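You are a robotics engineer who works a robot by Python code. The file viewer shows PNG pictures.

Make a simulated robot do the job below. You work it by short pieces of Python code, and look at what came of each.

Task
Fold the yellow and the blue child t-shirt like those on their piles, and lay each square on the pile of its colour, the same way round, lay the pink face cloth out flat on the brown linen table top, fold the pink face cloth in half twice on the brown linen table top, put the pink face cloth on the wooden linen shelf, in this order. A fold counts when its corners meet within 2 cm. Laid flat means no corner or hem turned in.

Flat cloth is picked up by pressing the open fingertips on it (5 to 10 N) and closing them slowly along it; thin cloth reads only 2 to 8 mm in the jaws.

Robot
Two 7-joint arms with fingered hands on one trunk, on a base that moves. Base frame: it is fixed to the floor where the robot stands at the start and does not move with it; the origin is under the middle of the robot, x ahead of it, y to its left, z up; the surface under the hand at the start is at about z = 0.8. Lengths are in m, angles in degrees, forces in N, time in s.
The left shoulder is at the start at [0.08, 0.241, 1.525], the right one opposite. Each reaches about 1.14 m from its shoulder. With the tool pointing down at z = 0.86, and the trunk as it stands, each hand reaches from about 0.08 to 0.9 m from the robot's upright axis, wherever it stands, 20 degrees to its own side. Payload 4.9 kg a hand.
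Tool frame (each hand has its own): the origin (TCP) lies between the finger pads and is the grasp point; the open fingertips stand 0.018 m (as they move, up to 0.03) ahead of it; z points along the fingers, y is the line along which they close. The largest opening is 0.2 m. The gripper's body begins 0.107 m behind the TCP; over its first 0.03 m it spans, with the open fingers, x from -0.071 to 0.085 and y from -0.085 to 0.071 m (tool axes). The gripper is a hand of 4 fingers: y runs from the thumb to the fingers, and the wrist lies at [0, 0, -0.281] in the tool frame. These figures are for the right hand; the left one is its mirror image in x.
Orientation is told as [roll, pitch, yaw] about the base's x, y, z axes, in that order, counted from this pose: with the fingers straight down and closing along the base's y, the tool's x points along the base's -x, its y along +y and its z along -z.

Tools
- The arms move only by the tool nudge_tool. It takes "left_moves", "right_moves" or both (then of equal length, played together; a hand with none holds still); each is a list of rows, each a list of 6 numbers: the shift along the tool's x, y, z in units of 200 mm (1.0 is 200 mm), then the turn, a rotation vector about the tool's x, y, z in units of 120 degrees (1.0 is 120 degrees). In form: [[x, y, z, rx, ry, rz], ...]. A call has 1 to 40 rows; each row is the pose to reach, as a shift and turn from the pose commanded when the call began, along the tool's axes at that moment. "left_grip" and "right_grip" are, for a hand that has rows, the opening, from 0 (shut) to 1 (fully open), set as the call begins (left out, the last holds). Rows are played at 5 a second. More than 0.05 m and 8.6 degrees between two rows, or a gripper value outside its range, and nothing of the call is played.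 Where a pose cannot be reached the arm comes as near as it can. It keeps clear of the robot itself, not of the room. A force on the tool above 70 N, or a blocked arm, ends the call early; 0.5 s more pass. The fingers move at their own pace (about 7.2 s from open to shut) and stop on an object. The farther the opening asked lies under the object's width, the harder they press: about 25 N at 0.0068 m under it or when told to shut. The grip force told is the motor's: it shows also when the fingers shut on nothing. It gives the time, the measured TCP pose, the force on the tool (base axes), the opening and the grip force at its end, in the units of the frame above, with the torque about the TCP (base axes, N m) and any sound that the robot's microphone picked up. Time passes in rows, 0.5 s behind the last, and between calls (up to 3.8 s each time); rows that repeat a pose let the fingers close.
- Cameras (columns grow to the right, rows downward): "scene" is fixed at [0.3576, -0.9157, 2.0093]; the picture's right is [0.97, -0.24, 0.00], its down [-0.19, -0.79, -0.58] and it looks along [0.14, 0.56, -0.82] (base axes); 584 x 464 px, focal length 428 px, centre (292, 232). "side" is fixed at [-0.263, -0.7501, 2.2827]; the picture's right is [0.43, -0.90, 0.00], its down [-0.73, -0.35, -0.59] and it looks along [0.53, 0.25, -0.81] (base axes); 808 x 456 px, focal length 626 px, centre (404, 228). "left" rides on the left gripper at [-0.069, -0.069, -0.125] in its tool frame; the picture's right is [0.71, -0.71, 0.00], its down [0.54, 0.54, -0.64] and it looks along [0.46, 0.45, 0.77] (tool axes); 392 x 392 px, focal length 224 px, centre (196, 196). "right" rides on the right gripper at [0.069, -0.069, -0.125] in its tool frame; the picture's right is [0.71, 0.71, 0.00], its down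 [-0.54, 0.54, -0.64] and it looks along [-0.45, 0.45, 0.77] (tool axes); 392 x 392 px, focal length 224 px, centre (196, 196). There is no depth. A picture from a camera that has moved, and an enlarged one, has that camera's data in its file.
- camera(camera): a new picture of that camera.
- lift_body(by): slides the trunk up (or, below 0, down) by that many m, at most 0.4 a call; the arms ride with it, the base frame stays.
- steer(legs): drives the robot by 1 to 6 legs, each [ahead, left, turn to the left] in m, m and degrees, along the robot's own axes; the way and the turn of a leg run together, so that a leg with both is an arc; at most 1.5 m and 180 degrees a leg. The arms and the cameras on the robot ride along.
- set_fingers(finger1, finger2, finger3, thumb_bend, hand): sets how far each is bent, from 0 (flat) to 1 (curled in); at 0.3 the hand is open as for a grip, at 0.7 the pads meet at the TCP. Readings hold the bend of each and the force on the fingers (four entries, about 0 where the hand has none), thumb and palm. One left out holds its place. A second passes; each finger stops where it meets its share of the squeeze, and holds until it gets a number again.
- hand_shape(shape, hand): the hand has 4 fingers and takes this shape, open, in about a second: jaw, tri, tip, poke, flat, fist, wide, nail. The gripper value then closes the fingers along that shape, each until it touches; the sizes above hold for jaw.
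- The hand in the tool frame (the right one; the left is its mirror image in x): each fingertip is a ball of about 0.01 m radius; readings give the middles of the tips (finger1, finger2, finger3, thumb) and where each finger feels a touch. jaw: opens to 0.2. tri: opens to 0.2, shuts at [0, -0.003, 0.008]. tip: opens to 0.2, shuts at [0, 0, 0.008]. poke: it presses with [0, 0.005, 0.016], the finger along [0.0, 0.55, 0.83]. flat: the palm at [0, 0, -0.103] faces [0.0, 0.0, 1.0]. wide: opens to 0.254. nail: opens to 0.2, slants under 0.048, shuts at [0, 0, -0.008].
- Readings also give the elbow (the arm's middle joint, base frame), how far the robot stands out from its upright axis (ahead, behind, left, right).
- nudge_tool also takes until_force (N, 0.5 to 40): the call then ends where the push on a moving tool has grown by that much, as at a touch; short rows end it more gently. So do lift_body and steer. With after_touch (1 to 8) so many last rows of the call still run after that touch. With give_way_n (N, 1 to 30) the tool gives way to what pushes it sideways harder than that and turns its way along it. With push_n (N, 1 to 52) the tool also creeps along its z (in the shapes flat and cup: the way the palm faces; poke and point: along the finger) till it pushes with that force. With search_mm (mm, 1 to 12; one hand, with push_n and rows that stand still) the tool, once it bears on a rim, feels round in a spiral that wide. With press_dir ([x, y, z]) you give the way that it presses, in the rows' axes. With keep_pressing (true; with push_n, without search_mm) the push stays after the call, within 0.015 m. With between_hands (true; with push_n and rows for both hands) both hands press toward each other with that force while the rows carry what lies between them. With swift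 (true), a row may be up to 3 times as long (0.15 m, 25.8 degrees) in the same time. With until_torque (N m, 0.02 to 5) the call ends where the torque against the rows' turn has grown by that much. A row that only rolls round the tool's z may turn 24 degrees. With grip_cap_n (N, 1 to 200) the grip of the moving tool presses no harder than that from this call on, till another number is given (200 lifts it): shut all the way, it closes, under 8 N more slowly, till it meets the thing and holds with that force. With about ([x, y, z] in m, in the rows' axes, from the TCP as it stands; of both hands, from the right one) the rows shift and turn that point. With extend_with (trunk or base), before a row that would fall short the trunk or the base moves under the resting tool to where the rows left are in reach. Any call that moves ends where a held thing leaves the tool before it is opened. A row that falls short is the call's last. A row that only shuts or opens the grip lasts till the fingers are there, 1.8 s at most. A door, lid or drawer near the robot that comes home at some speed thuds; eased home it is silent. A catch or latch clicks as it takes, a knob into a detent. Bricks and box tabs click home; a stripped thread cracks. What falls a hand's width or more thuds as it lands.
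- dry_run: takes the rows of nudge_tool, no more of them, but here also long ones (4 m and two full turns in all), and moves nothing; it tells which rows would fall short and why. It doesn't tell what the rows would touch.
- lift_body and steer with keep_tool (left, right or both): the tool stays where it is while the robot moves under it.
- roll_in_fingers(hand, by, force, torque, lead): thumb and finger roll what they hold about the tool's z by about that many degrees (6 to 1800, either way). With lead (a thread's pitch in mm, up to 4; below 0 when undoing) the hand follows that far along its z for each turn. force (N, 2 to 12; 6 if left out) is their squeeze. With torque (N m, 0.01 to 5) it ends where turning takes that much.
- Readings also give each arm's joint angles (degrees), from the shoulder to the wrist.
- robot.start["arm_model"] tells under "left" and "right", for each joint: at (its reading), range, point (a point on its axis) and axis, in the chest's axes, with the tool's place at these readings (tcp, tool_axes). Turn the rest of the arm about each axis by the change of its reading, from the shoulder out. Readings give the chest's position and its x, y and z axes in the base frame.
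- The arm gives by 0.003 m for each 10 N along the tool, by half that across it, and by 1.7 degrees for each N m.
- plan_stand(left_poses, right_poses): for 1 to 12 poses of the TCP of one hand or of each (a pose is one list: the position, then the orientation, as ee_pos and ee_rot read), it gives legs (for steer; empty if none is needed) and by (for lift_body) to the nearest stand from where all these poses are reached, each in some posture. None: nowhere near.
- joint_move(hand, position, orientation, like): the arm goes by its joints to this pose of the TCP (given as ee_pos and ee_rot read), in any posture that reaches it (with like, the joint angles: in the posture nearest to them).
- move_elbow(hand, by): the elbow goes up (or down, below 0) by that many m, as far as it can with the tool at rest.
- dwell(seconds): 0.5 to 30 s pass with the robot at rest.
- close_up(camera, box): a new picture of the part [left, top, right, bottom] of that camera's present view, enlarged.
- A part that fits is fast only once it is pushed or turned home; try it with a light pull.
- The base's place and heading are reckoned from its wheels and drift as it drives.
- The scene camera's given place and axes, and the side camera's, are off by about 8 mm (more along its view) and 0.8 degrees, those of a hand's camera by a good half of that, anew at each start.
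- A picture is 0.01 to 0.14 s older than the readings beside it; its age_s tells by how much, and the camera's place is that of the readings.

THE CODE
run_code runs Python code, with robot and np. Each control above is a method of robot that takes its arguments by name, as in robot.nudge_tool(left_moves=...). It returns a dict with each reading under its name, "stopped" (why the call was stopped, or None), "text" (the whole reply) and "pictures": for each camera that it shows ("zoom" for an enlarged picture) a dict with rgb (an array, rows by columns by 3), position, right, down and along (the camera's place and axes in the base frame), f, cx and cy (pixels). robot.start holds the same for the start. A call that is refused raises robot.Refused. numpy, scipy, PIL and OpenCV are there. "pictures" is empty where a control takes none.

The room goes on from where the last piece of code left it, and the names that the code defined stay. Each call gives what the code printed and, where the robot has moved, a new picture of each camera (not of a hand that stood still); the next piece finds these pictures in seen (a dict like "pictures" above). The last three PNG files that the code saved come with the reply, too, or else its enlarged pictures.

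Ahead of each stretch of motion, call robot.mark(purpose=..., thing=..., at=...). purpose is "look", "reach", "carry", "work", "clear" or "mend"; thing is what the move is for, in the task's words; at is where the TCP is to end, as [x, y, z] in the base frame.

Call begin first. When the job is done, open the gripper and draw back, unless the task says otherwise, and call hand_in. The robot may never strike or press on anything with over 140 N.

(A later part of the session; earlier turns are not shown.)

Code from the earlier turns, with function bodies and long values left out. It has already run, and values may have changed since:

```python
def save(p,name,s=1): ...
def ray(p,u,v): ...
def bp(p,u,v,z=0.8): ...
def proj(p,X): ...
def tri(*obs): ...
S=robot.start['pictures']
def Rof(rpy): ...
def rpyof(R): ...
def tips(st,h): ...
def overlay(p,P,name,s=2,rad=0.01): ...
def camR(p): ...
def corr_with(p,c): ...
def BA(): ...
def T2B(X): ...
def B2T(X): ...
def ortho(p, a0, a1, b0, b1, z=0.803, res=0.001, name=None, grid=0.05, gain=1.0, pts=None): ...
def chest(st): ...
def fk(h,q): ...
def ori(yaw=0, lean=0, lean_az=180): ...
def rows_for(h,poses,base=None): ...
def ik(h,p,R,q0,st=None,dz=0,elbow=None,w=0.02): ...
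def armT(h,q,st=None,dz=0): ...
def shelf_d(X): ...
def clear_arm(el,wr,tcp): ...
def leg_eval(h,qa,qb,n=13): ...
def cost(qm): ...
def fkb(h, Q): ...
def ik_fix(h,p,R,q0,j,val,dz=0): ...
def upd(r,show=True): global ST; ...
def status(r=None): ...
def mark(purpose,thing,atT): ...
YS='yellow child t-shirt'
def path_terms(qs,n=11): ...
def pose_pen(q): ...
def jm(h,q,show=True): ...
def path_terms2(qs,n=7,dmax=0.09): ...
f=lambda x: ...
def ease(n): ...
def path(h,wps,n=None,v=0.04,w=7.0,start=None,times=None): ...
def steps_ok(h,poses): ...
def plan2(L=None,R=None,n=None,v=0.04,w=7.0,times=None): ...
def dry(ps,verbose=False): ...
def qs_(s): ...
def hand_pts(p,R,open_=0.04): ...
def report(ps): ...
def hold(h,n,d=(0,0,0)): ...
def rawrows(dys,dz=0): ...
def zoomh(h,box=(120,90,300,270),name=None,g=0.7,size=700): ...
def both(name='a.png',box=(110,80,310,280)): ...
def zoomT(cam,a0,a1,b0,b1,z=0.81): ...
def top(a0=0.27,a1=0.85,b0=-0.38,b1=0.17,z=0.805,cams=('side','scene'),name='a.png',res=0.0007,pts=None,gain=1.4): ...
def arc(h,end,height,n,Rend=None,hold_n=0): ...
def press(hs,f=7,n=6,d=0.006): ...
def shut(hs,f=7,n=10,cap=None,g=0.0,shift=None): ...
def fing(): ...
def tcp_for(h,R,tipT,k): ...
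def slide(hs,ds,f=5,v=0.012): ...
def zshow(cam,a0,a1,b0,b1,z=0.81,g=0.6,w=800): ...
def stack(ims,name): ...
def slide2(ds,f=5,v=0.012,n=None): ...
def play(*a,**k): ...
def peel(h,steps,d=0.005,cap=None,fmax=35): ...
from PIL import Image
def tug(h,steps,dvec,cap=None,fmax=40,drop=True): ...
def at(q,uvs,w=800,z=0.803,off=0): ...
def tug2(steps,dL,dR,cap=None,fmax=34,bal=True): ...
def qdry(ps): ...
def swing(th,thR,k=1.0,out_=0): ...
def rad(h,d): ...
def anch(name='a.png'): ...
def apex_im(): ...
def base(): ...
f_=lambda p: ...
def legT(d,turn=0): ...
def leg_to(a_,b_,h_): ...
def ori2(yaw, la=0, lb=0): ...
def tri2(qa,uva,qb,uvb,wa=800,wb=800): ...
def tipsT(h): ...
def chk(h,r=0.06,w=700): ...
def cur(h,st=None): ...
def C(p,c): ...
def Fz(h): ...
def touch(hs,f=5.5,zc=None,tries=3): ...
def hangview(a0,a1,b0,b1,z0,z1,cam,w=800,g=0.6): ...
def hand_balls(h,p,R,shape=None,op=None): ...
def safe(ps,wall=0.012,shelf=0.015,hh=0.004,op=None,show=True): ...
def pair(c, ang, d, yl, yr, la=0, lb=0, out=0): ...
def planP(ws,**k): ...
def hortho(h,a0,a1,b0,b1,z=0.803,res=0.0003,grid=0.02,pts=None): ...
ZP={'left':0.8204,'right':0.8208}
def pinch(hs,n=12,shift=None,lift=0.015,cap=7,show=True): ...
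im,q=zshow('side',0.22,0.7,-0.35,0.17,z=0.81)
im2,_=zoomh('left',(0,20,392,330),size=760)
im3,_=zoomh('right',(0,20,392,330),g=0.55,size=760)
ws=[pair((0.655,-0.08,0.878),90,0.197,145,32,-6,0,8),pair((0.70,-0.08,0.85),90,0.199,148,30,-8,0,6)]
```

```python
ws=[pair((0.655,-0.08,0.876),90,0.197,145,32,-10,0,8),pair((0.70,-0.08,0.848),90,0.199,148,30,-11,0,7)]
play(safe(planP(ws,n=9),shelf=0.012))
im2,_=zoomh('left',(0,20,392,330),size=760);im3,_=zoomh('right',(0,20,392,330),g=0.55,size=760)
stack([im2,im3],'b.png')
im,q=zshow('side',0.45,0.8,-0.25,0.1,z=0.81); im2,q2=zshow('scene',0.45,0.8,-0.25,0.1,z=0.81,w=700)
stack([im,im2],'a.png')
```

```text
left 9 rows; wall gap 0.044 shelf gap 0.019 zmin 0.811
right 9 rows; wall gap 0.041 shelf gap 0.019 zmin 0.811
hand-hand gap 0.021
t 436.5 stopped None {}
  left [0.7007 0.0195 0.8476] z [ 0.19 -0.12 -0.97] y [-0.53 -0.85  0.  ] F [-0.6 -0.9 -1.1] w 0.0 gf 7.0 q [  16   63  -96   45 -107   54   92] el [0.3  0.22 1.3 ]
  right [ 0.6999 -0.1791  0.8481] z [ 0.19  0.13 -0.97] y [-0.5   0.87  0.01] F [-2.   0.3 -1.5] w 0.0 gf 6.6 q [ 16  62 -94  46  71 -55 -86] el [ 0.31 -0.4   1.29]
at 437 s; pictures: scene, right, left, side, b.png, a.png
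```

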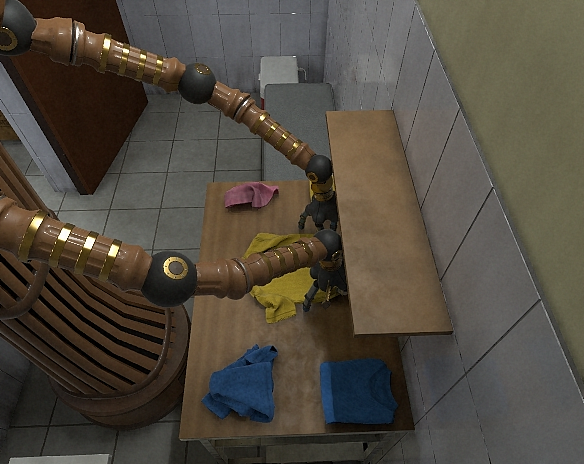

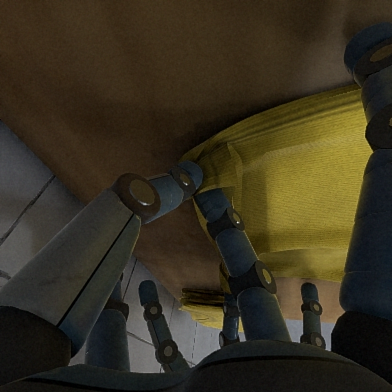

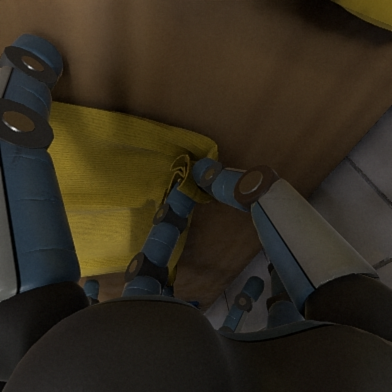

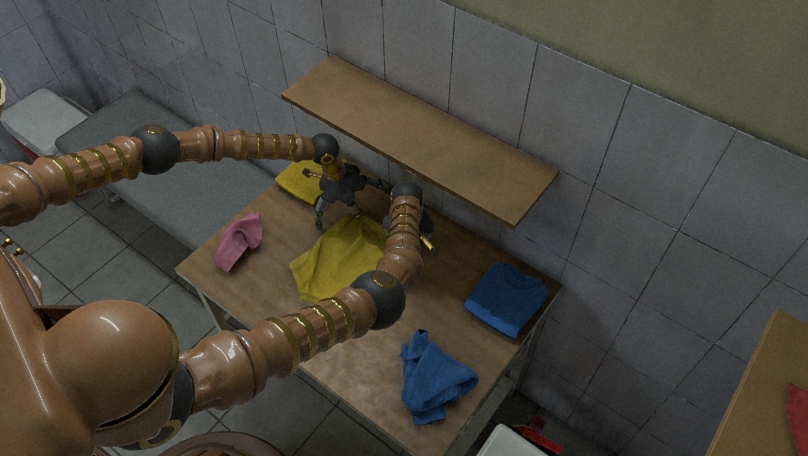

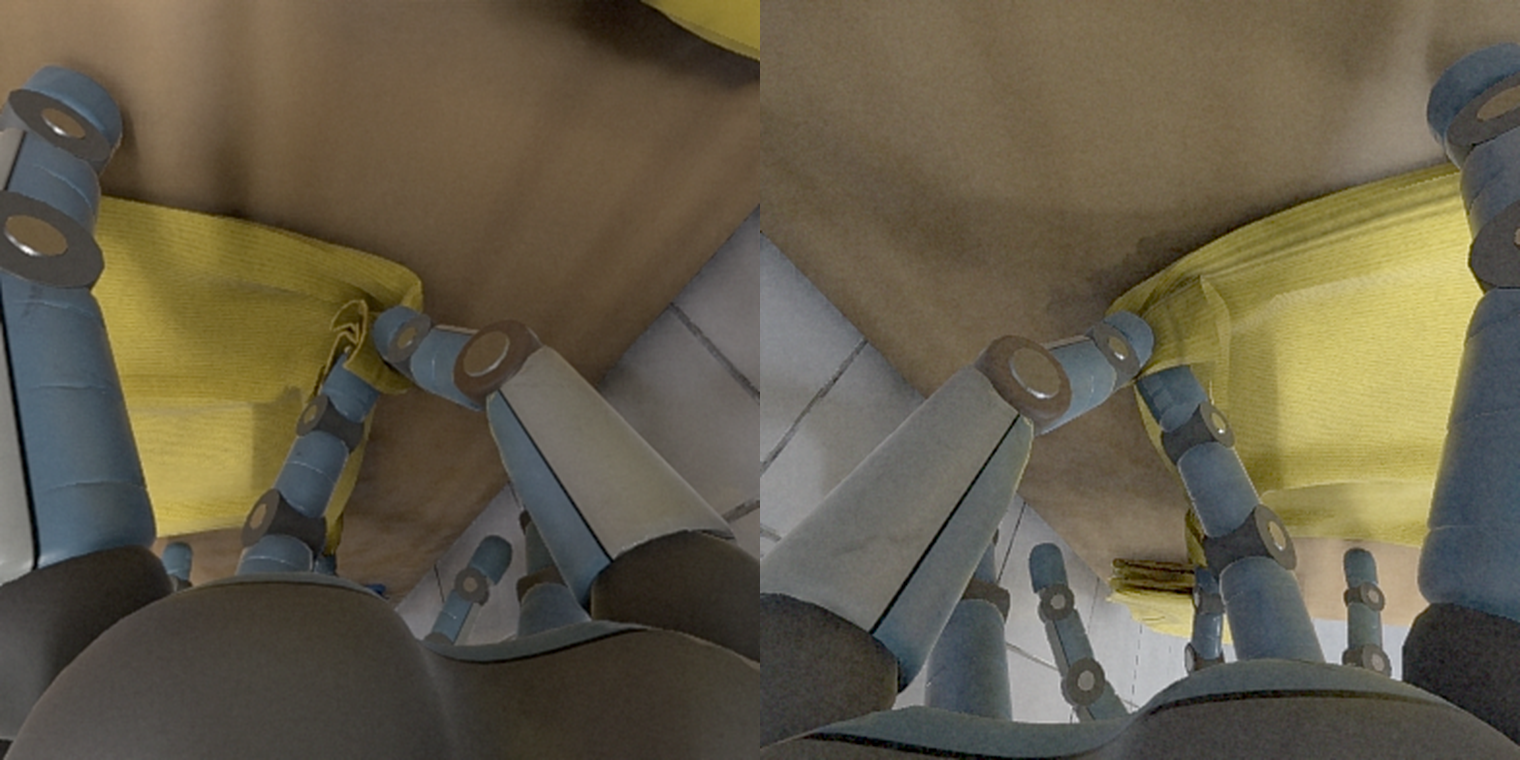

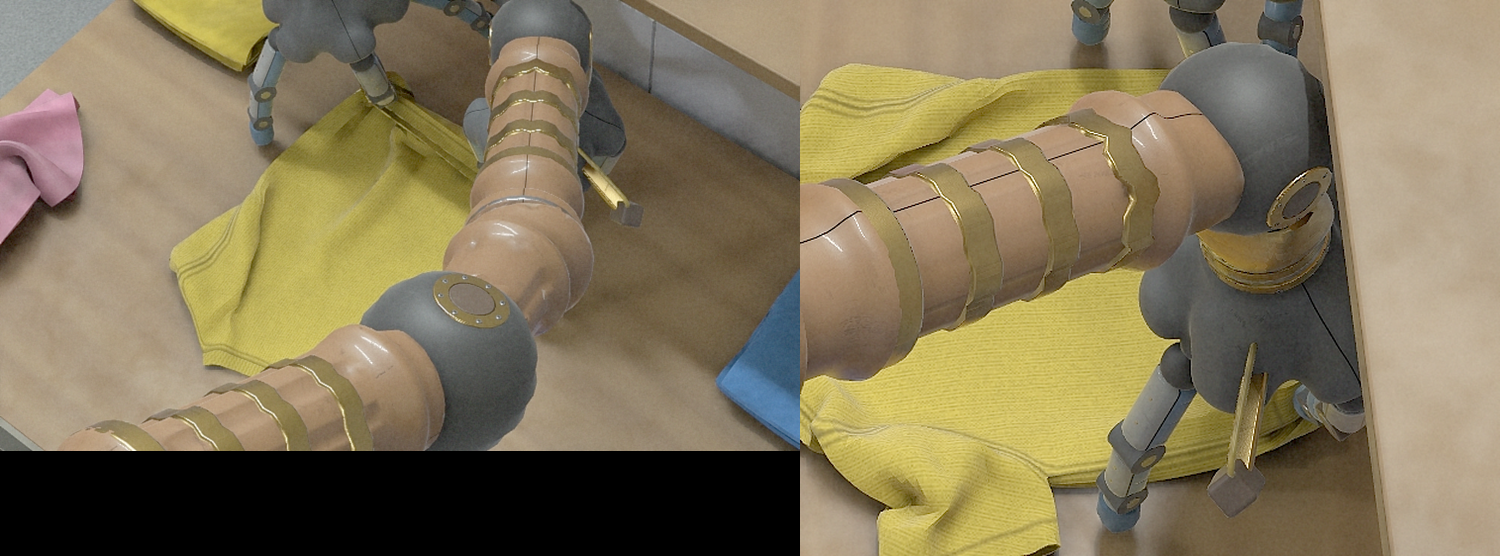

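```python
mark('clear',YS,(0.52,-0.36,0.94))
ws=[pair((0.708,-0.08,0.85),90,0.215,148,30,-12,0,8)]
play(safe(planP(ws,n=4),op=0.04),lg=0.26,rg_=0.26,show=False)
ws=[pair((0.69,-0.08,0.885),90,0.29,155,22,-17,0,8),pair((0.60,-0.085,0.93),90,0.42,170,8,-10,0,3),pair((0.52,-0.09,0.95),90,0.52,180,0,0,0,0)]
play(safe(planP(ws,n=12)))
qs=top(0.30,0.85,-0.35,0.17,res=0.0007,name='b.png')
```

```text
left 4 rows; wall gap 0.036 shelf gap 0.018 zmin 0.809
right 4 rows; wall gap 0.034 shelf gap 0.018 zmin 0.810
hand-hand gap 0.037
left 12 rows; wall gap 0.038 shelf gap 0.014 zmin 0.818
Traceback (most recent call last):
  File "code149", line 6, in <module>
    play(safe(planP(ws,n=12)))
         ~~~~^^^^^^^^^^^^^^^^
  File "code131", line 19, in safe
    assert w>wall and s>shelf
           ^^^^^^^^^^^^^^^^^^
AssertionError
at 438 s; pictures: scene, right, left, side
```

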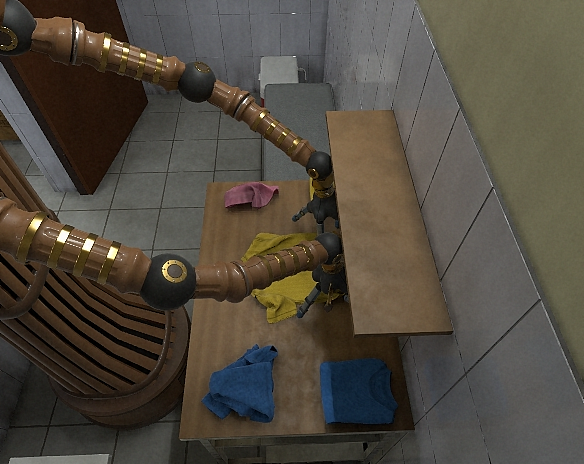

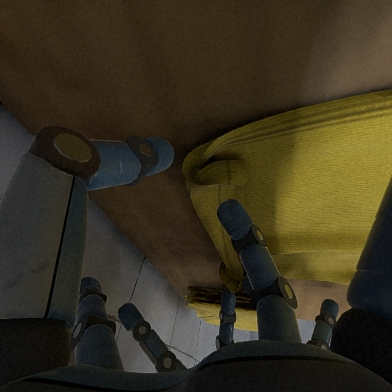

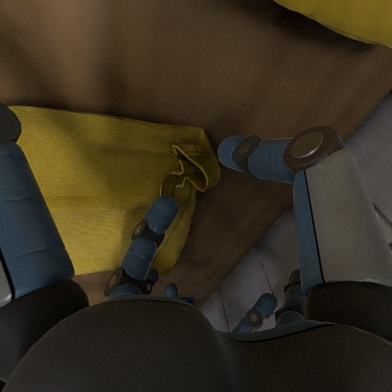

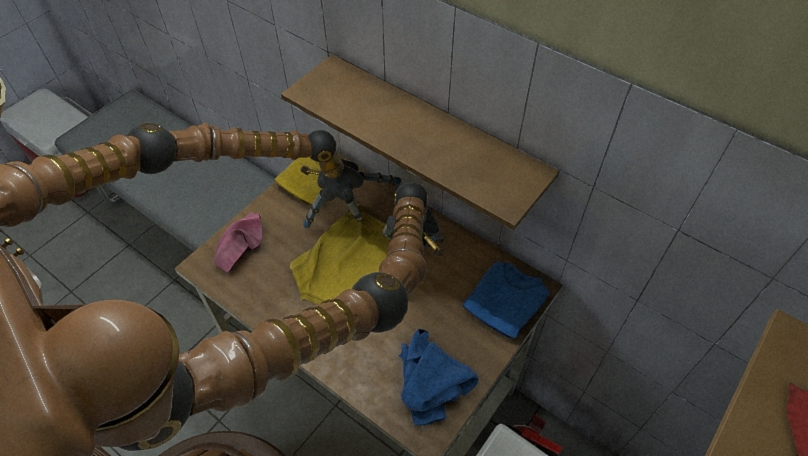

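```python
status()
im2,ql=zoomh('left',(90,90,290,290),size=700,g=0.55);im3,qr=zoomh('right',(110,90,310,290),g=0.45,size=700)
stack([im2,im3],'a.png')
stack([hortho('left',0.60,0.78,-0.12,0.10,z=0.81),hortho('right',0.60,0.78,-0.26,-0.04,z=0.81)],'b.png')
```

```text
left [0.7081 0.0278 0.8515] z [ 0.21 -0.13 -0.97] y [-0.53 -0.85  0.01] F [-2.   1.7 -1.6] w 0.0534 gf 0.1 q [  17   63  -95   45 -107   53   90] el [0.3  0.23 1.3 ]
  right [ 0.7078 -0.188   0.8506] z [ 0.21  0.13 -0.97] y [-0.5   0.86  0.01] F [-2.2  0.6 -0.2] w 0.053 gf 0.1 q [ 17  62 -93  46  70 -54 -86] el [ 0.3  -0.41  1.29]
at 438 s; pictures: a.png, b.png
```

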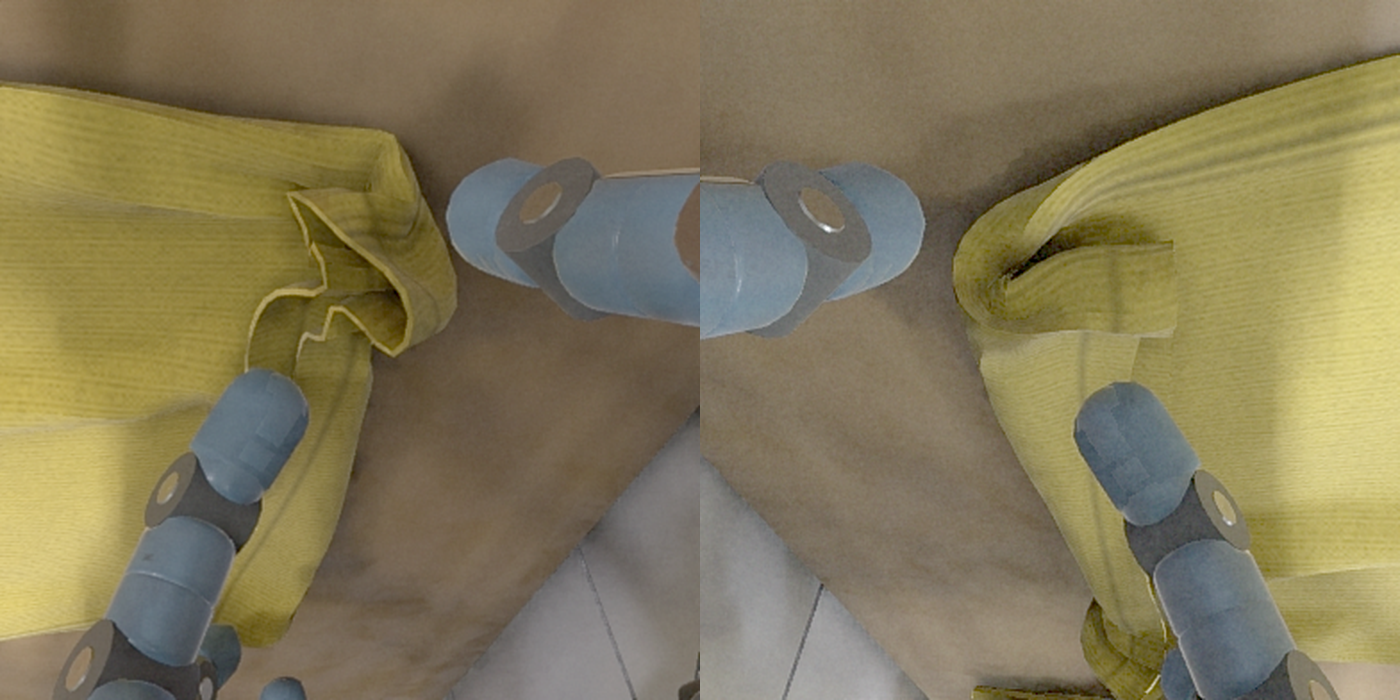

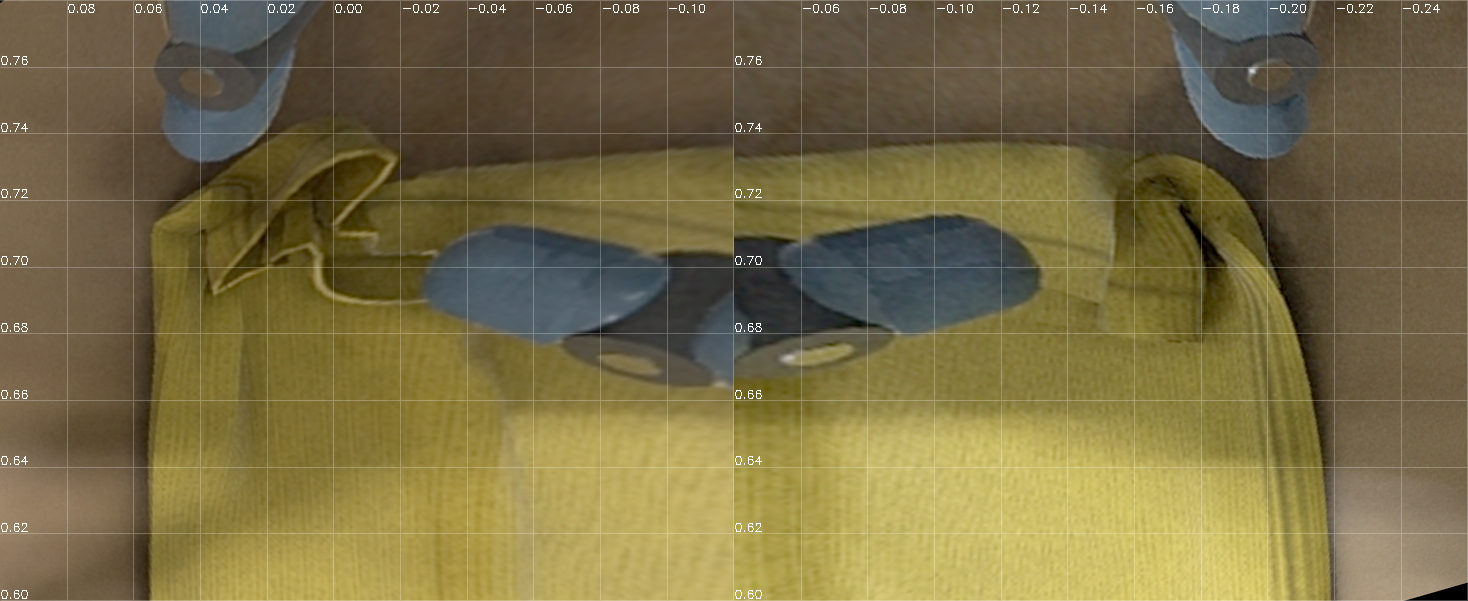

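```python
ws=[pair((0.685,-0.08,0.882),90,0.28,155,22,-19,0,8),pair((0.59,-0.085,0.925),90,0.42,165,8,-12,0,3),pair((0.48,-0.10,0.95),90,0.50,165,0,0,0,0)]
play(safe(planP(ws,n=12)))
qs=top(0.30,0.80,-0.35,0.17,res=0.0007,name='b.png')
```

```text
left 12 rows; wall gap 0.040 shelf gap 0.018 zmin 0.816
right 12 rows; wall gap 0.038 shelf gap 0.019 zmin 0.816
hand-hand gap 0.079
t 442.0 stopped None {}
  left [0.4797 0.151  0.9484] z [ 0.   -0.01 -1.  ] y [-0.26 -0.97  0.01] F [-0.   0.6 -0.4] w 0.0534 gf 0.1 q [  51   70 -107   99 -114   77  129] el [0.21 0.45 1.34]
  right [ 0.4794 -0.3507  0.9493] z [-0.    0.01 -1.  ] y [-0.    1.    0.01] F [0.7 0.7 1.4] w 0.053 gf 0.0 q [  55   68 -105   99   65  -79  -40] el [ 0.19 -0.64  1.32]
at 442 s; pictures: scene, right, left, side, b.png
```

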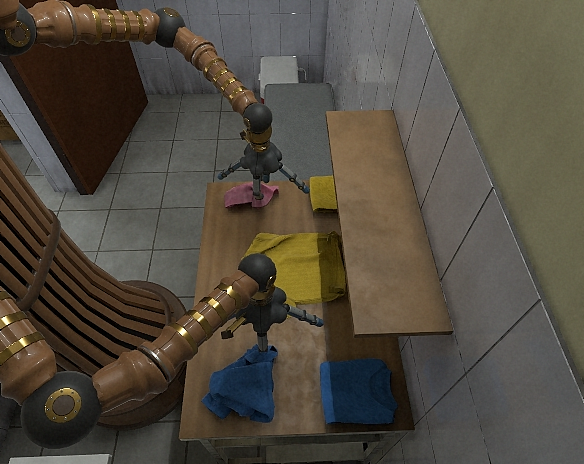

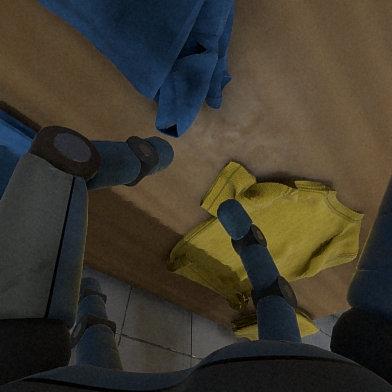

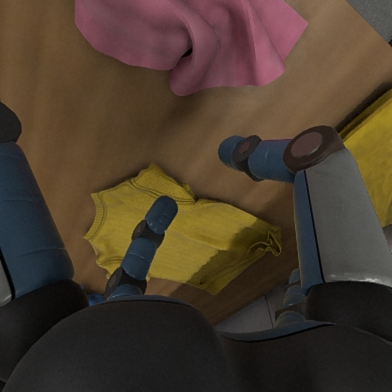

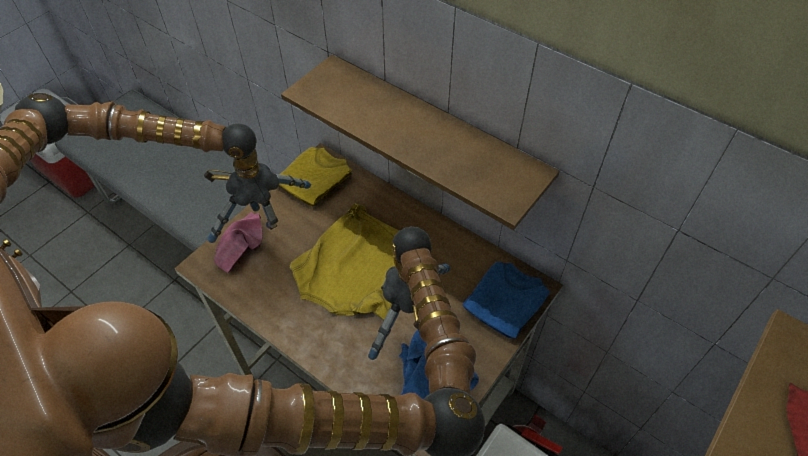

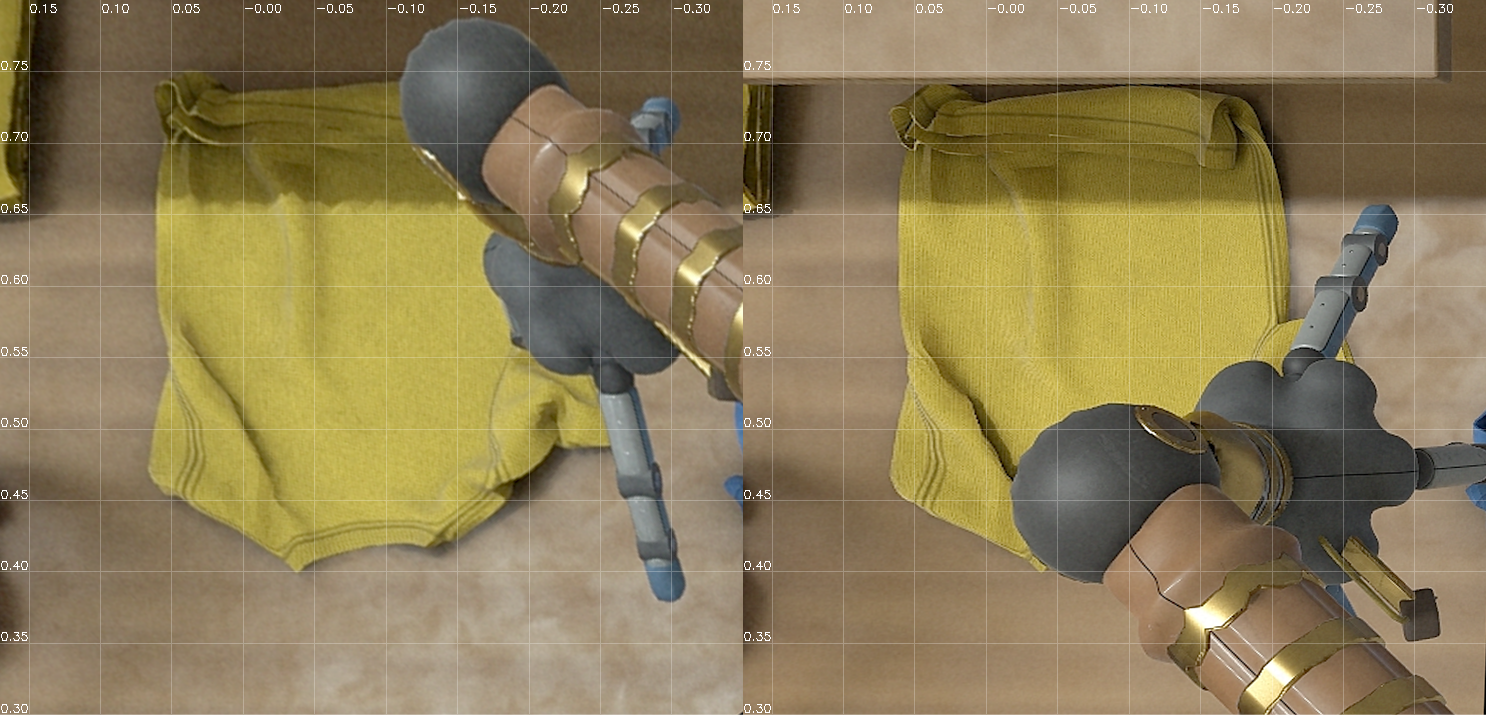

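```python
mark('mend',YS,(0.447,0.008,0.821))
play(safe(plan2(L=[((0.452,0.03,0.88),ori(155)),((0.447,0.008,0.835),ori(154)),((0.447,0.008,ZP['left']),ori(154))],n=12)),lg=0.24)
im0=hortho('left',0.38,0.56,-0.08,0.12)
pinch(['left'],n=11,lift=0)
play(safe(plan2(L=[((0.45,0.005,0.90),ori(154)),((0.46,-0.01,0.955),ori(154))],n=8)))
im,q=zshow('side',0.35,0.65,-0.15,0.12,z=0.85)
im2,_=zoomh('left',(60,40,340,320),size=600)
stack([im0,im2],'a.png'); Image.fromarray(im).save('b.png')
```

```text
left 12 rows; wall gap 0.246 shelf gap 0.148 zmin 0.802
hand-hand gap 0.197
t 445.1 stopped None {}
  left [0.4468 0.0079 0.8212] z [-0.    0.01 -1.  ] y [-0.44 -0.9  -0.01] F [-0.4  1.3  4.5] w 0.0482 gf 0.1 q [  34   60 -112   88 -122   70  128] el [0.25 0.33 1.26]
  right [ 0.4792 -0.3512  0.9492] z [-0.    0.01 -1.  ] y [-0.    1.    0.01] F [0.4 0.4 1.1] w 0.053 gf 0.1 q [  55   68 -105   99   65  -79  -40] el [ 0.19 -0.64  1.32]
t 449.5 stopped None {}
  left [0.4469 0.0076 0.8223] z [ 0.    0.01 -1.  ] y [-0.44 -0.9  -0.01] F [0.9 0.4 4.4] w 0.0 gf 6.5 q [  34   60 -112   88 -122   70  128] el [0.25 0.33 1.26]
  right [ 0.4793 -0.3512  0.9492] z [-0.    0.01 -1.  ] y [-0.    1.    0.01] F [0.5 0.3 1.1] w 0.053 gf 0.1 q [  55   68 -105   99   65  -79  -40] el [ 0.19 -0.64  1.32]
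  left ff [0.0, 0.0, 0.0, 0.0, 0.0, 0.1] tips [[-115, 0, 7], [0, 11, 10], [128, 0, 0], [0, -10, 10]]
  right ff [0.0, 0.0, 0.0, 0.0, 0.0, 0.0] tips [[146, 0, -14], [0, 36, 8], [-146, 0, -13], [0, -36, 8]]
left 8 rows; wall gap 0.272 shelf gap 0.161 zmin 0.816
hand-hand gap 0.181
t 452.2 stopped None {}
  left [ 0.46   -0.0094  0.9523] z [ 0. -0. -1.] y [-0.44 -0.9   0.  ] F [-0.8  0.3 -1. ] w 0.0 gf 7.1 q [  35   67 -104   98 -115   80  133] el [0.27 0.35 1.32]
  right [ 0.4794 -0.3513  0.9491] z [-0.    0.01 -1.  ] y [-0.    1.    0.01] F [0.5 0.4 1.2] w 0.053 gf 0.1 q [  55   68 -105   99   65  -79  -40] el [ 0.19 -0.64  1.32]
at 452 s; pictures: scene, left, side, a.png, b.png
```

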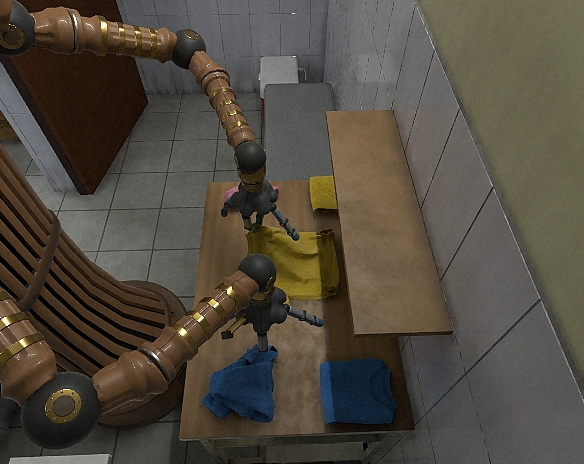

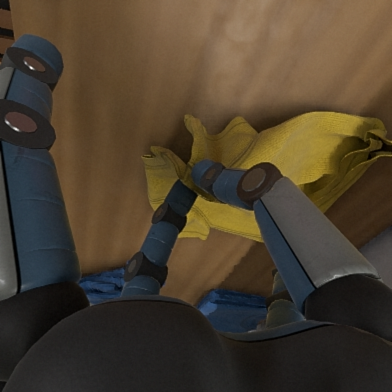

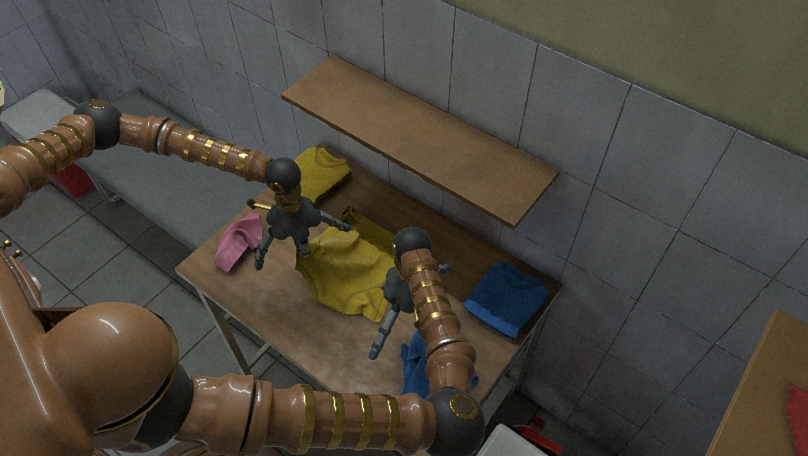

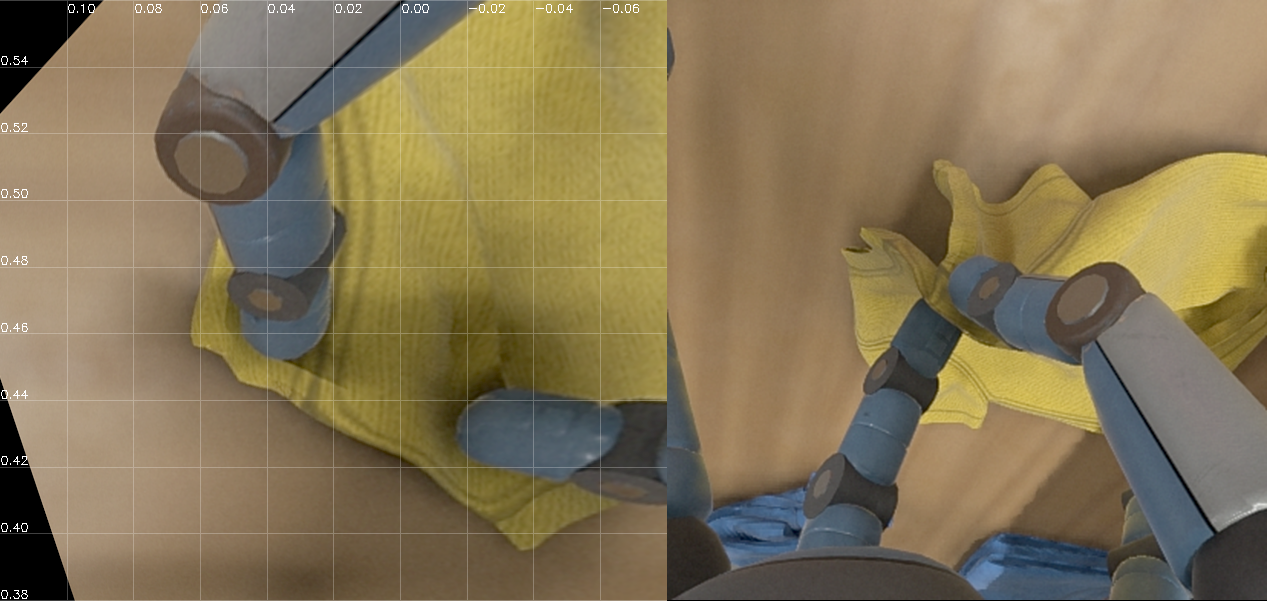

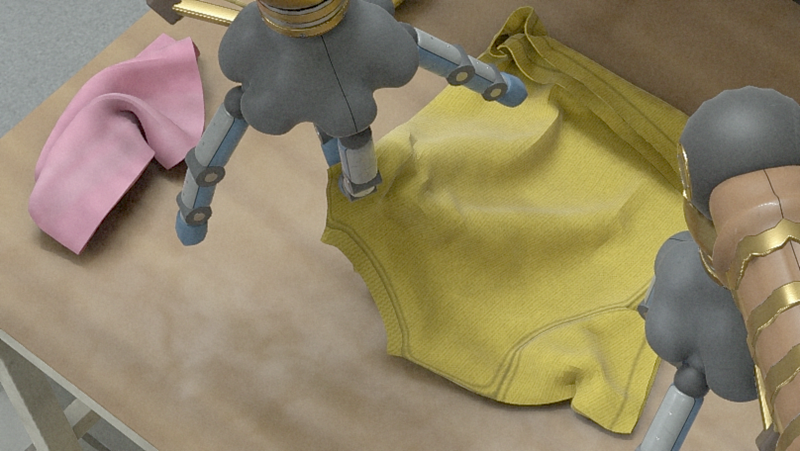

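```python
mark('mend',YS,(0.405,-0.04,0.84))
play(safe(plan2(L=[((0.45,-0.005,0.915),ori2(154,-8,-20)),((0.425,-0.03,0.87),ori2(154,-7,-16)),((0.405,-0.045,0.84),ori2(154,-2,-4))],n=11)))
im,q=zshow('side',0.30,0.62,-0.18,0.14,z=0.82)
im2,_=zoomh('left',(60,20,360,320),size=600)
stack([im,im2],'a.png')
```

```text
left 11 rows; wall gap 0.272 shelf gap 0.164 zmin 0.821
hand-hand gap 0.141
t 454.8 stopped None {}
  left [ 0.4045 -0.0451  0.8404] z [ 0.03  0.07 -1.  ] y [-0.43 -0.9  -0.08] F [ 1.   0.1 -0.1] w 0.0 gf 6.7 q [  28   60 -113   94 -126   76  142] el [0.27 0.3  1.27]
  right [ 0.4793 -0.3513  0.9492] z [-0.    0.01 -1.  ] y [-0.    1.    0.01] F [-0.2  0.6  1.2] w 0.053 gf 0.1 q [  55   68 -105   99   65  -79  -40] el [ 0.19 -0.64  1.32]
at 455 s; pictures: scene, left, side, a.png
```

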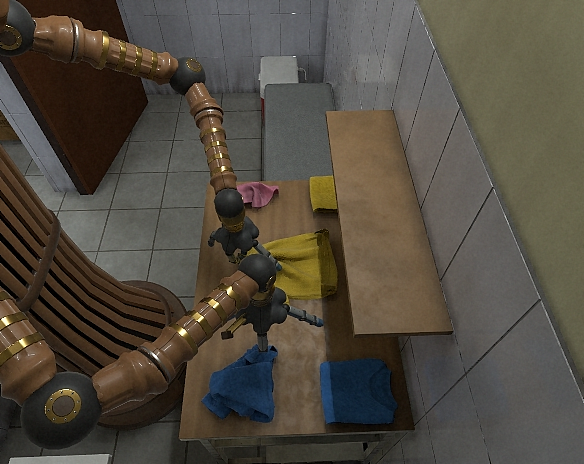

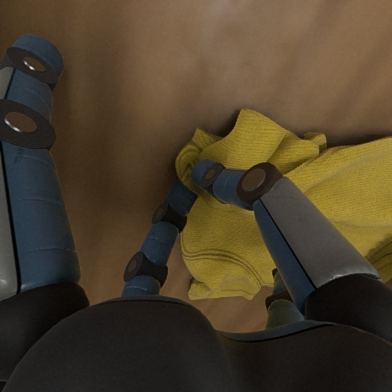

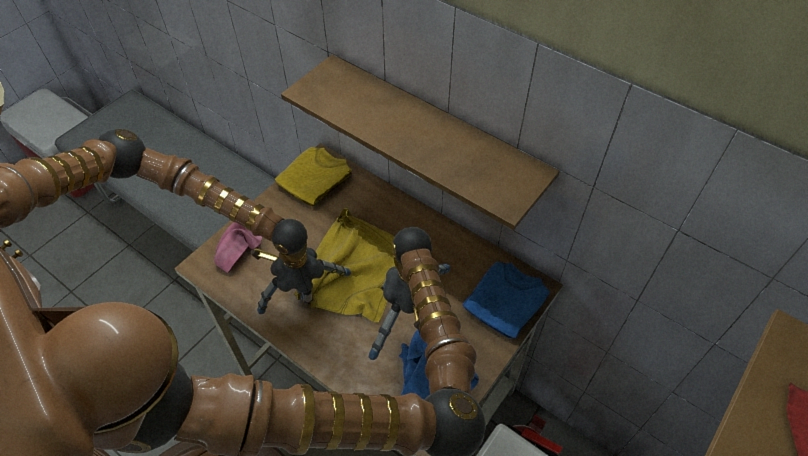

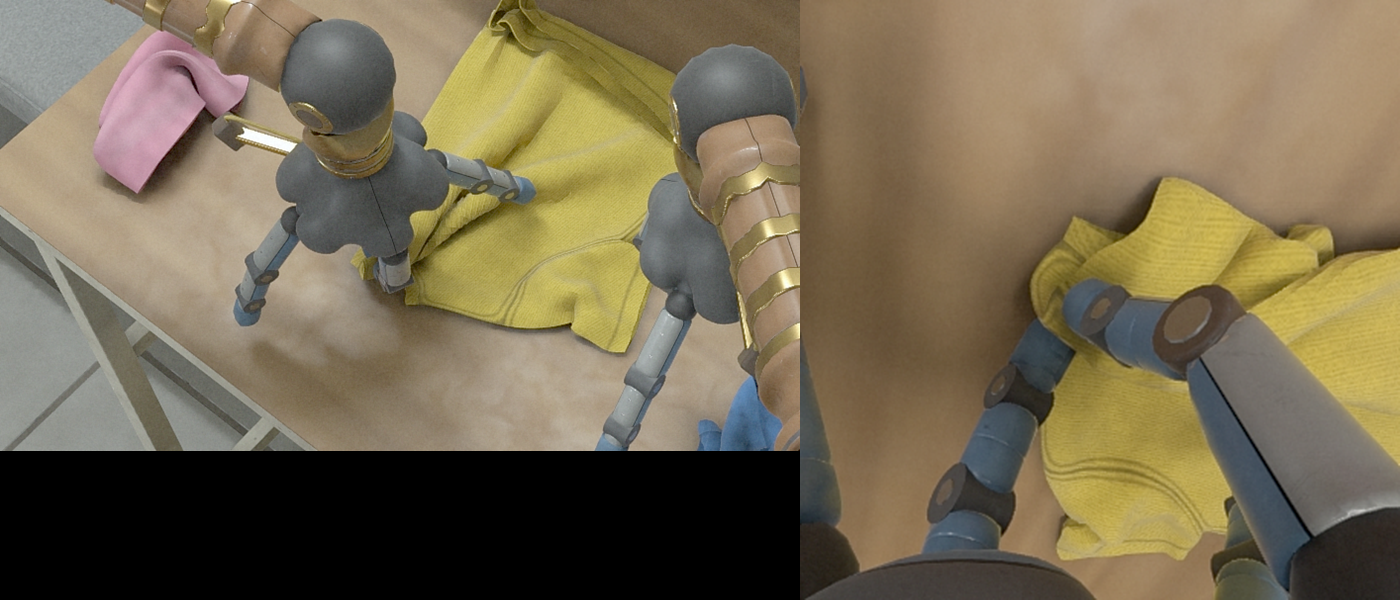

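```python
mark('clear',YS,(0.43,0.07,0.90))
play({'left':hold('left',3)},lg=0.25,check=False,show=False)
play(safe(plan2(L=[((0.405,-0.035,0.875),ori(156)),((0.43,0.07,0.91),ori(165))],n=8)))
qs=top(0.33,0.76,-0.32,0.14,res=0.0006,name='b.png')
im2,_=zoomh('left',(60,100,330,340),size=800); Image.fromarray(im2).save('a.png')
```

```text
left 8 rows; wall gap 0.292 shelf gap 0.201 zmin 0.835
hand-hand gap 0.160
t 458.8 stopped None {}
  left [0.43   0.0708 0.9095] z [-0.   -0.01 -1.  ] y [-0.27 -0.96  0.01] F [-0.5 -0.3 -0.8] w 0.0491 gf 0.1 q [  46   66 -111  102 -119   77  139] el [0.22 0.41 1.31]
  right [ 0.4795 -0.3509  0.9492] z [-0.    0.01 -1.  ] y [-0.    1.    0.01] F [-0.5 -0.1  1.8] w 0.053 gf 0.1 q [  55   68 -105   99   65  -79  -40] el [ 0.19 -0.64  1.32]
at 459 s; pictures: scene, left, side, b.png, a.png
```

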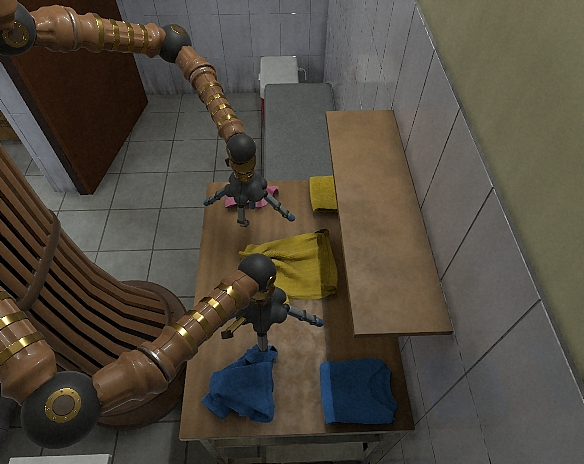

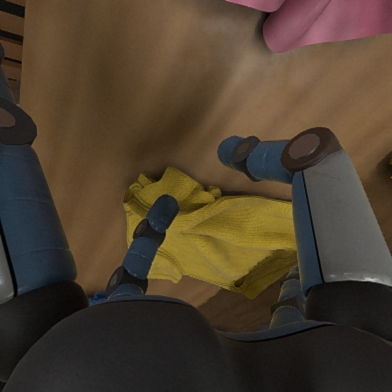

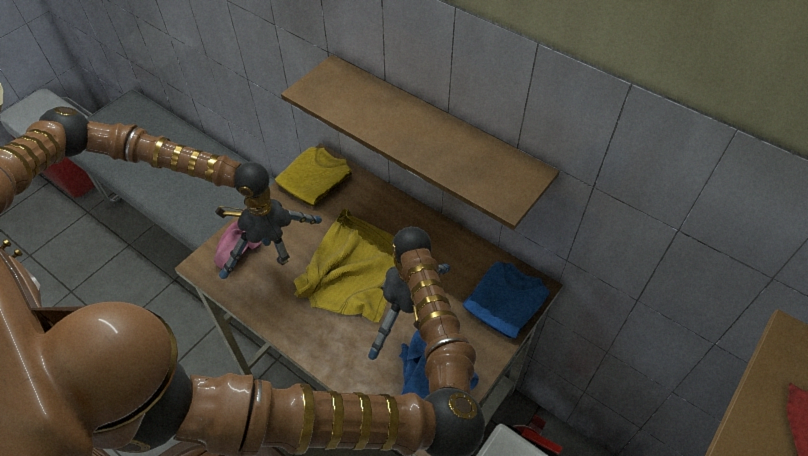

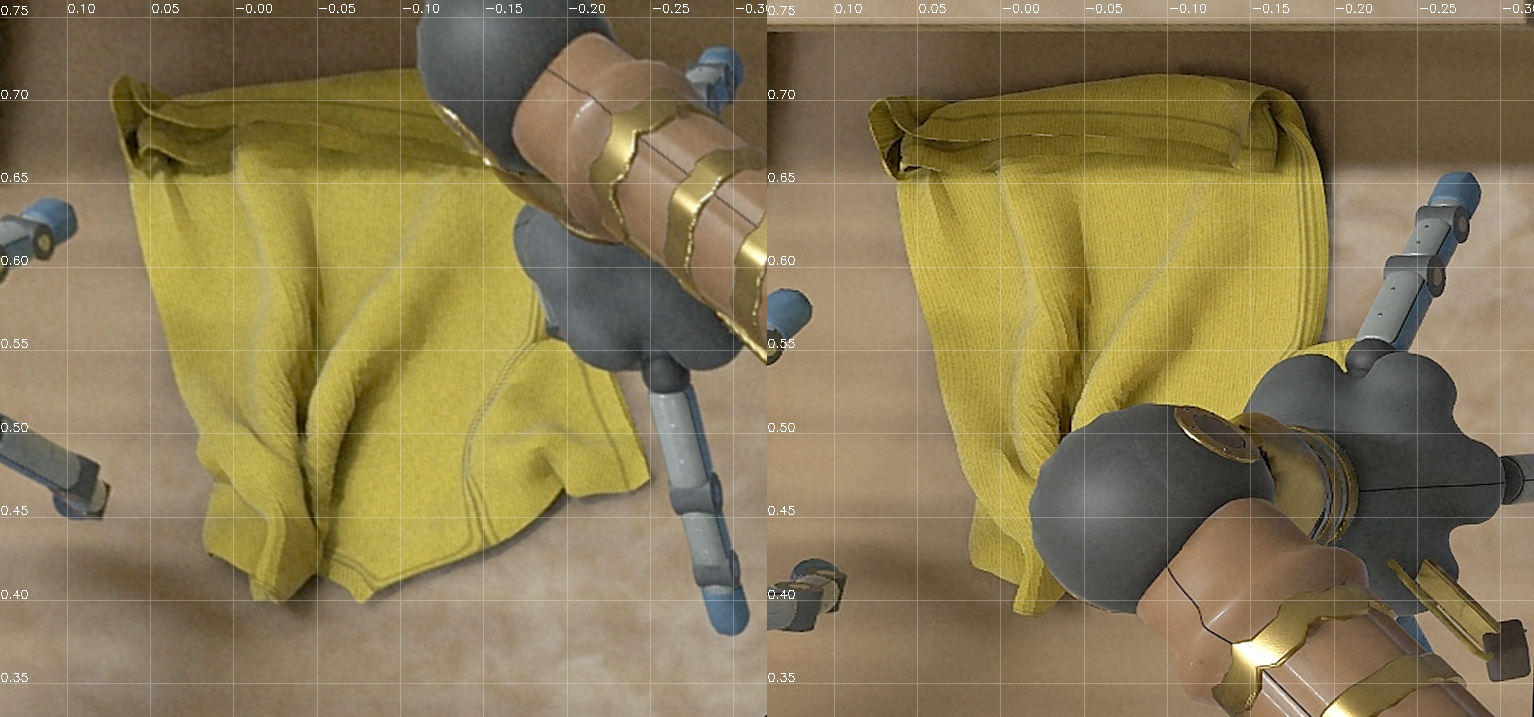

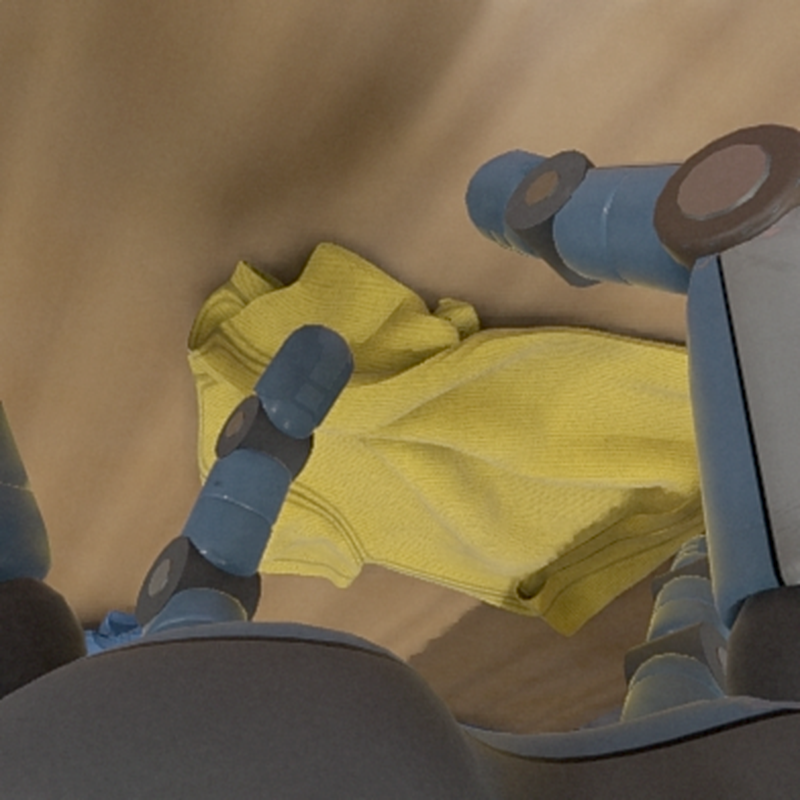

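```python
ims=[ortho(C(S[c_],c_),0.28,0.83,-0.34,0.14,z=0.803,res=0.0007,gain=1.5) for c_ in('side','scene')]
stack(ims,'a.png')
im,_=zoomh('left',(110,160,230,280),size=800); Image.fromarray(im).save('b.png')
```

```text
at 459 s; pictures: a.png, b.png
```

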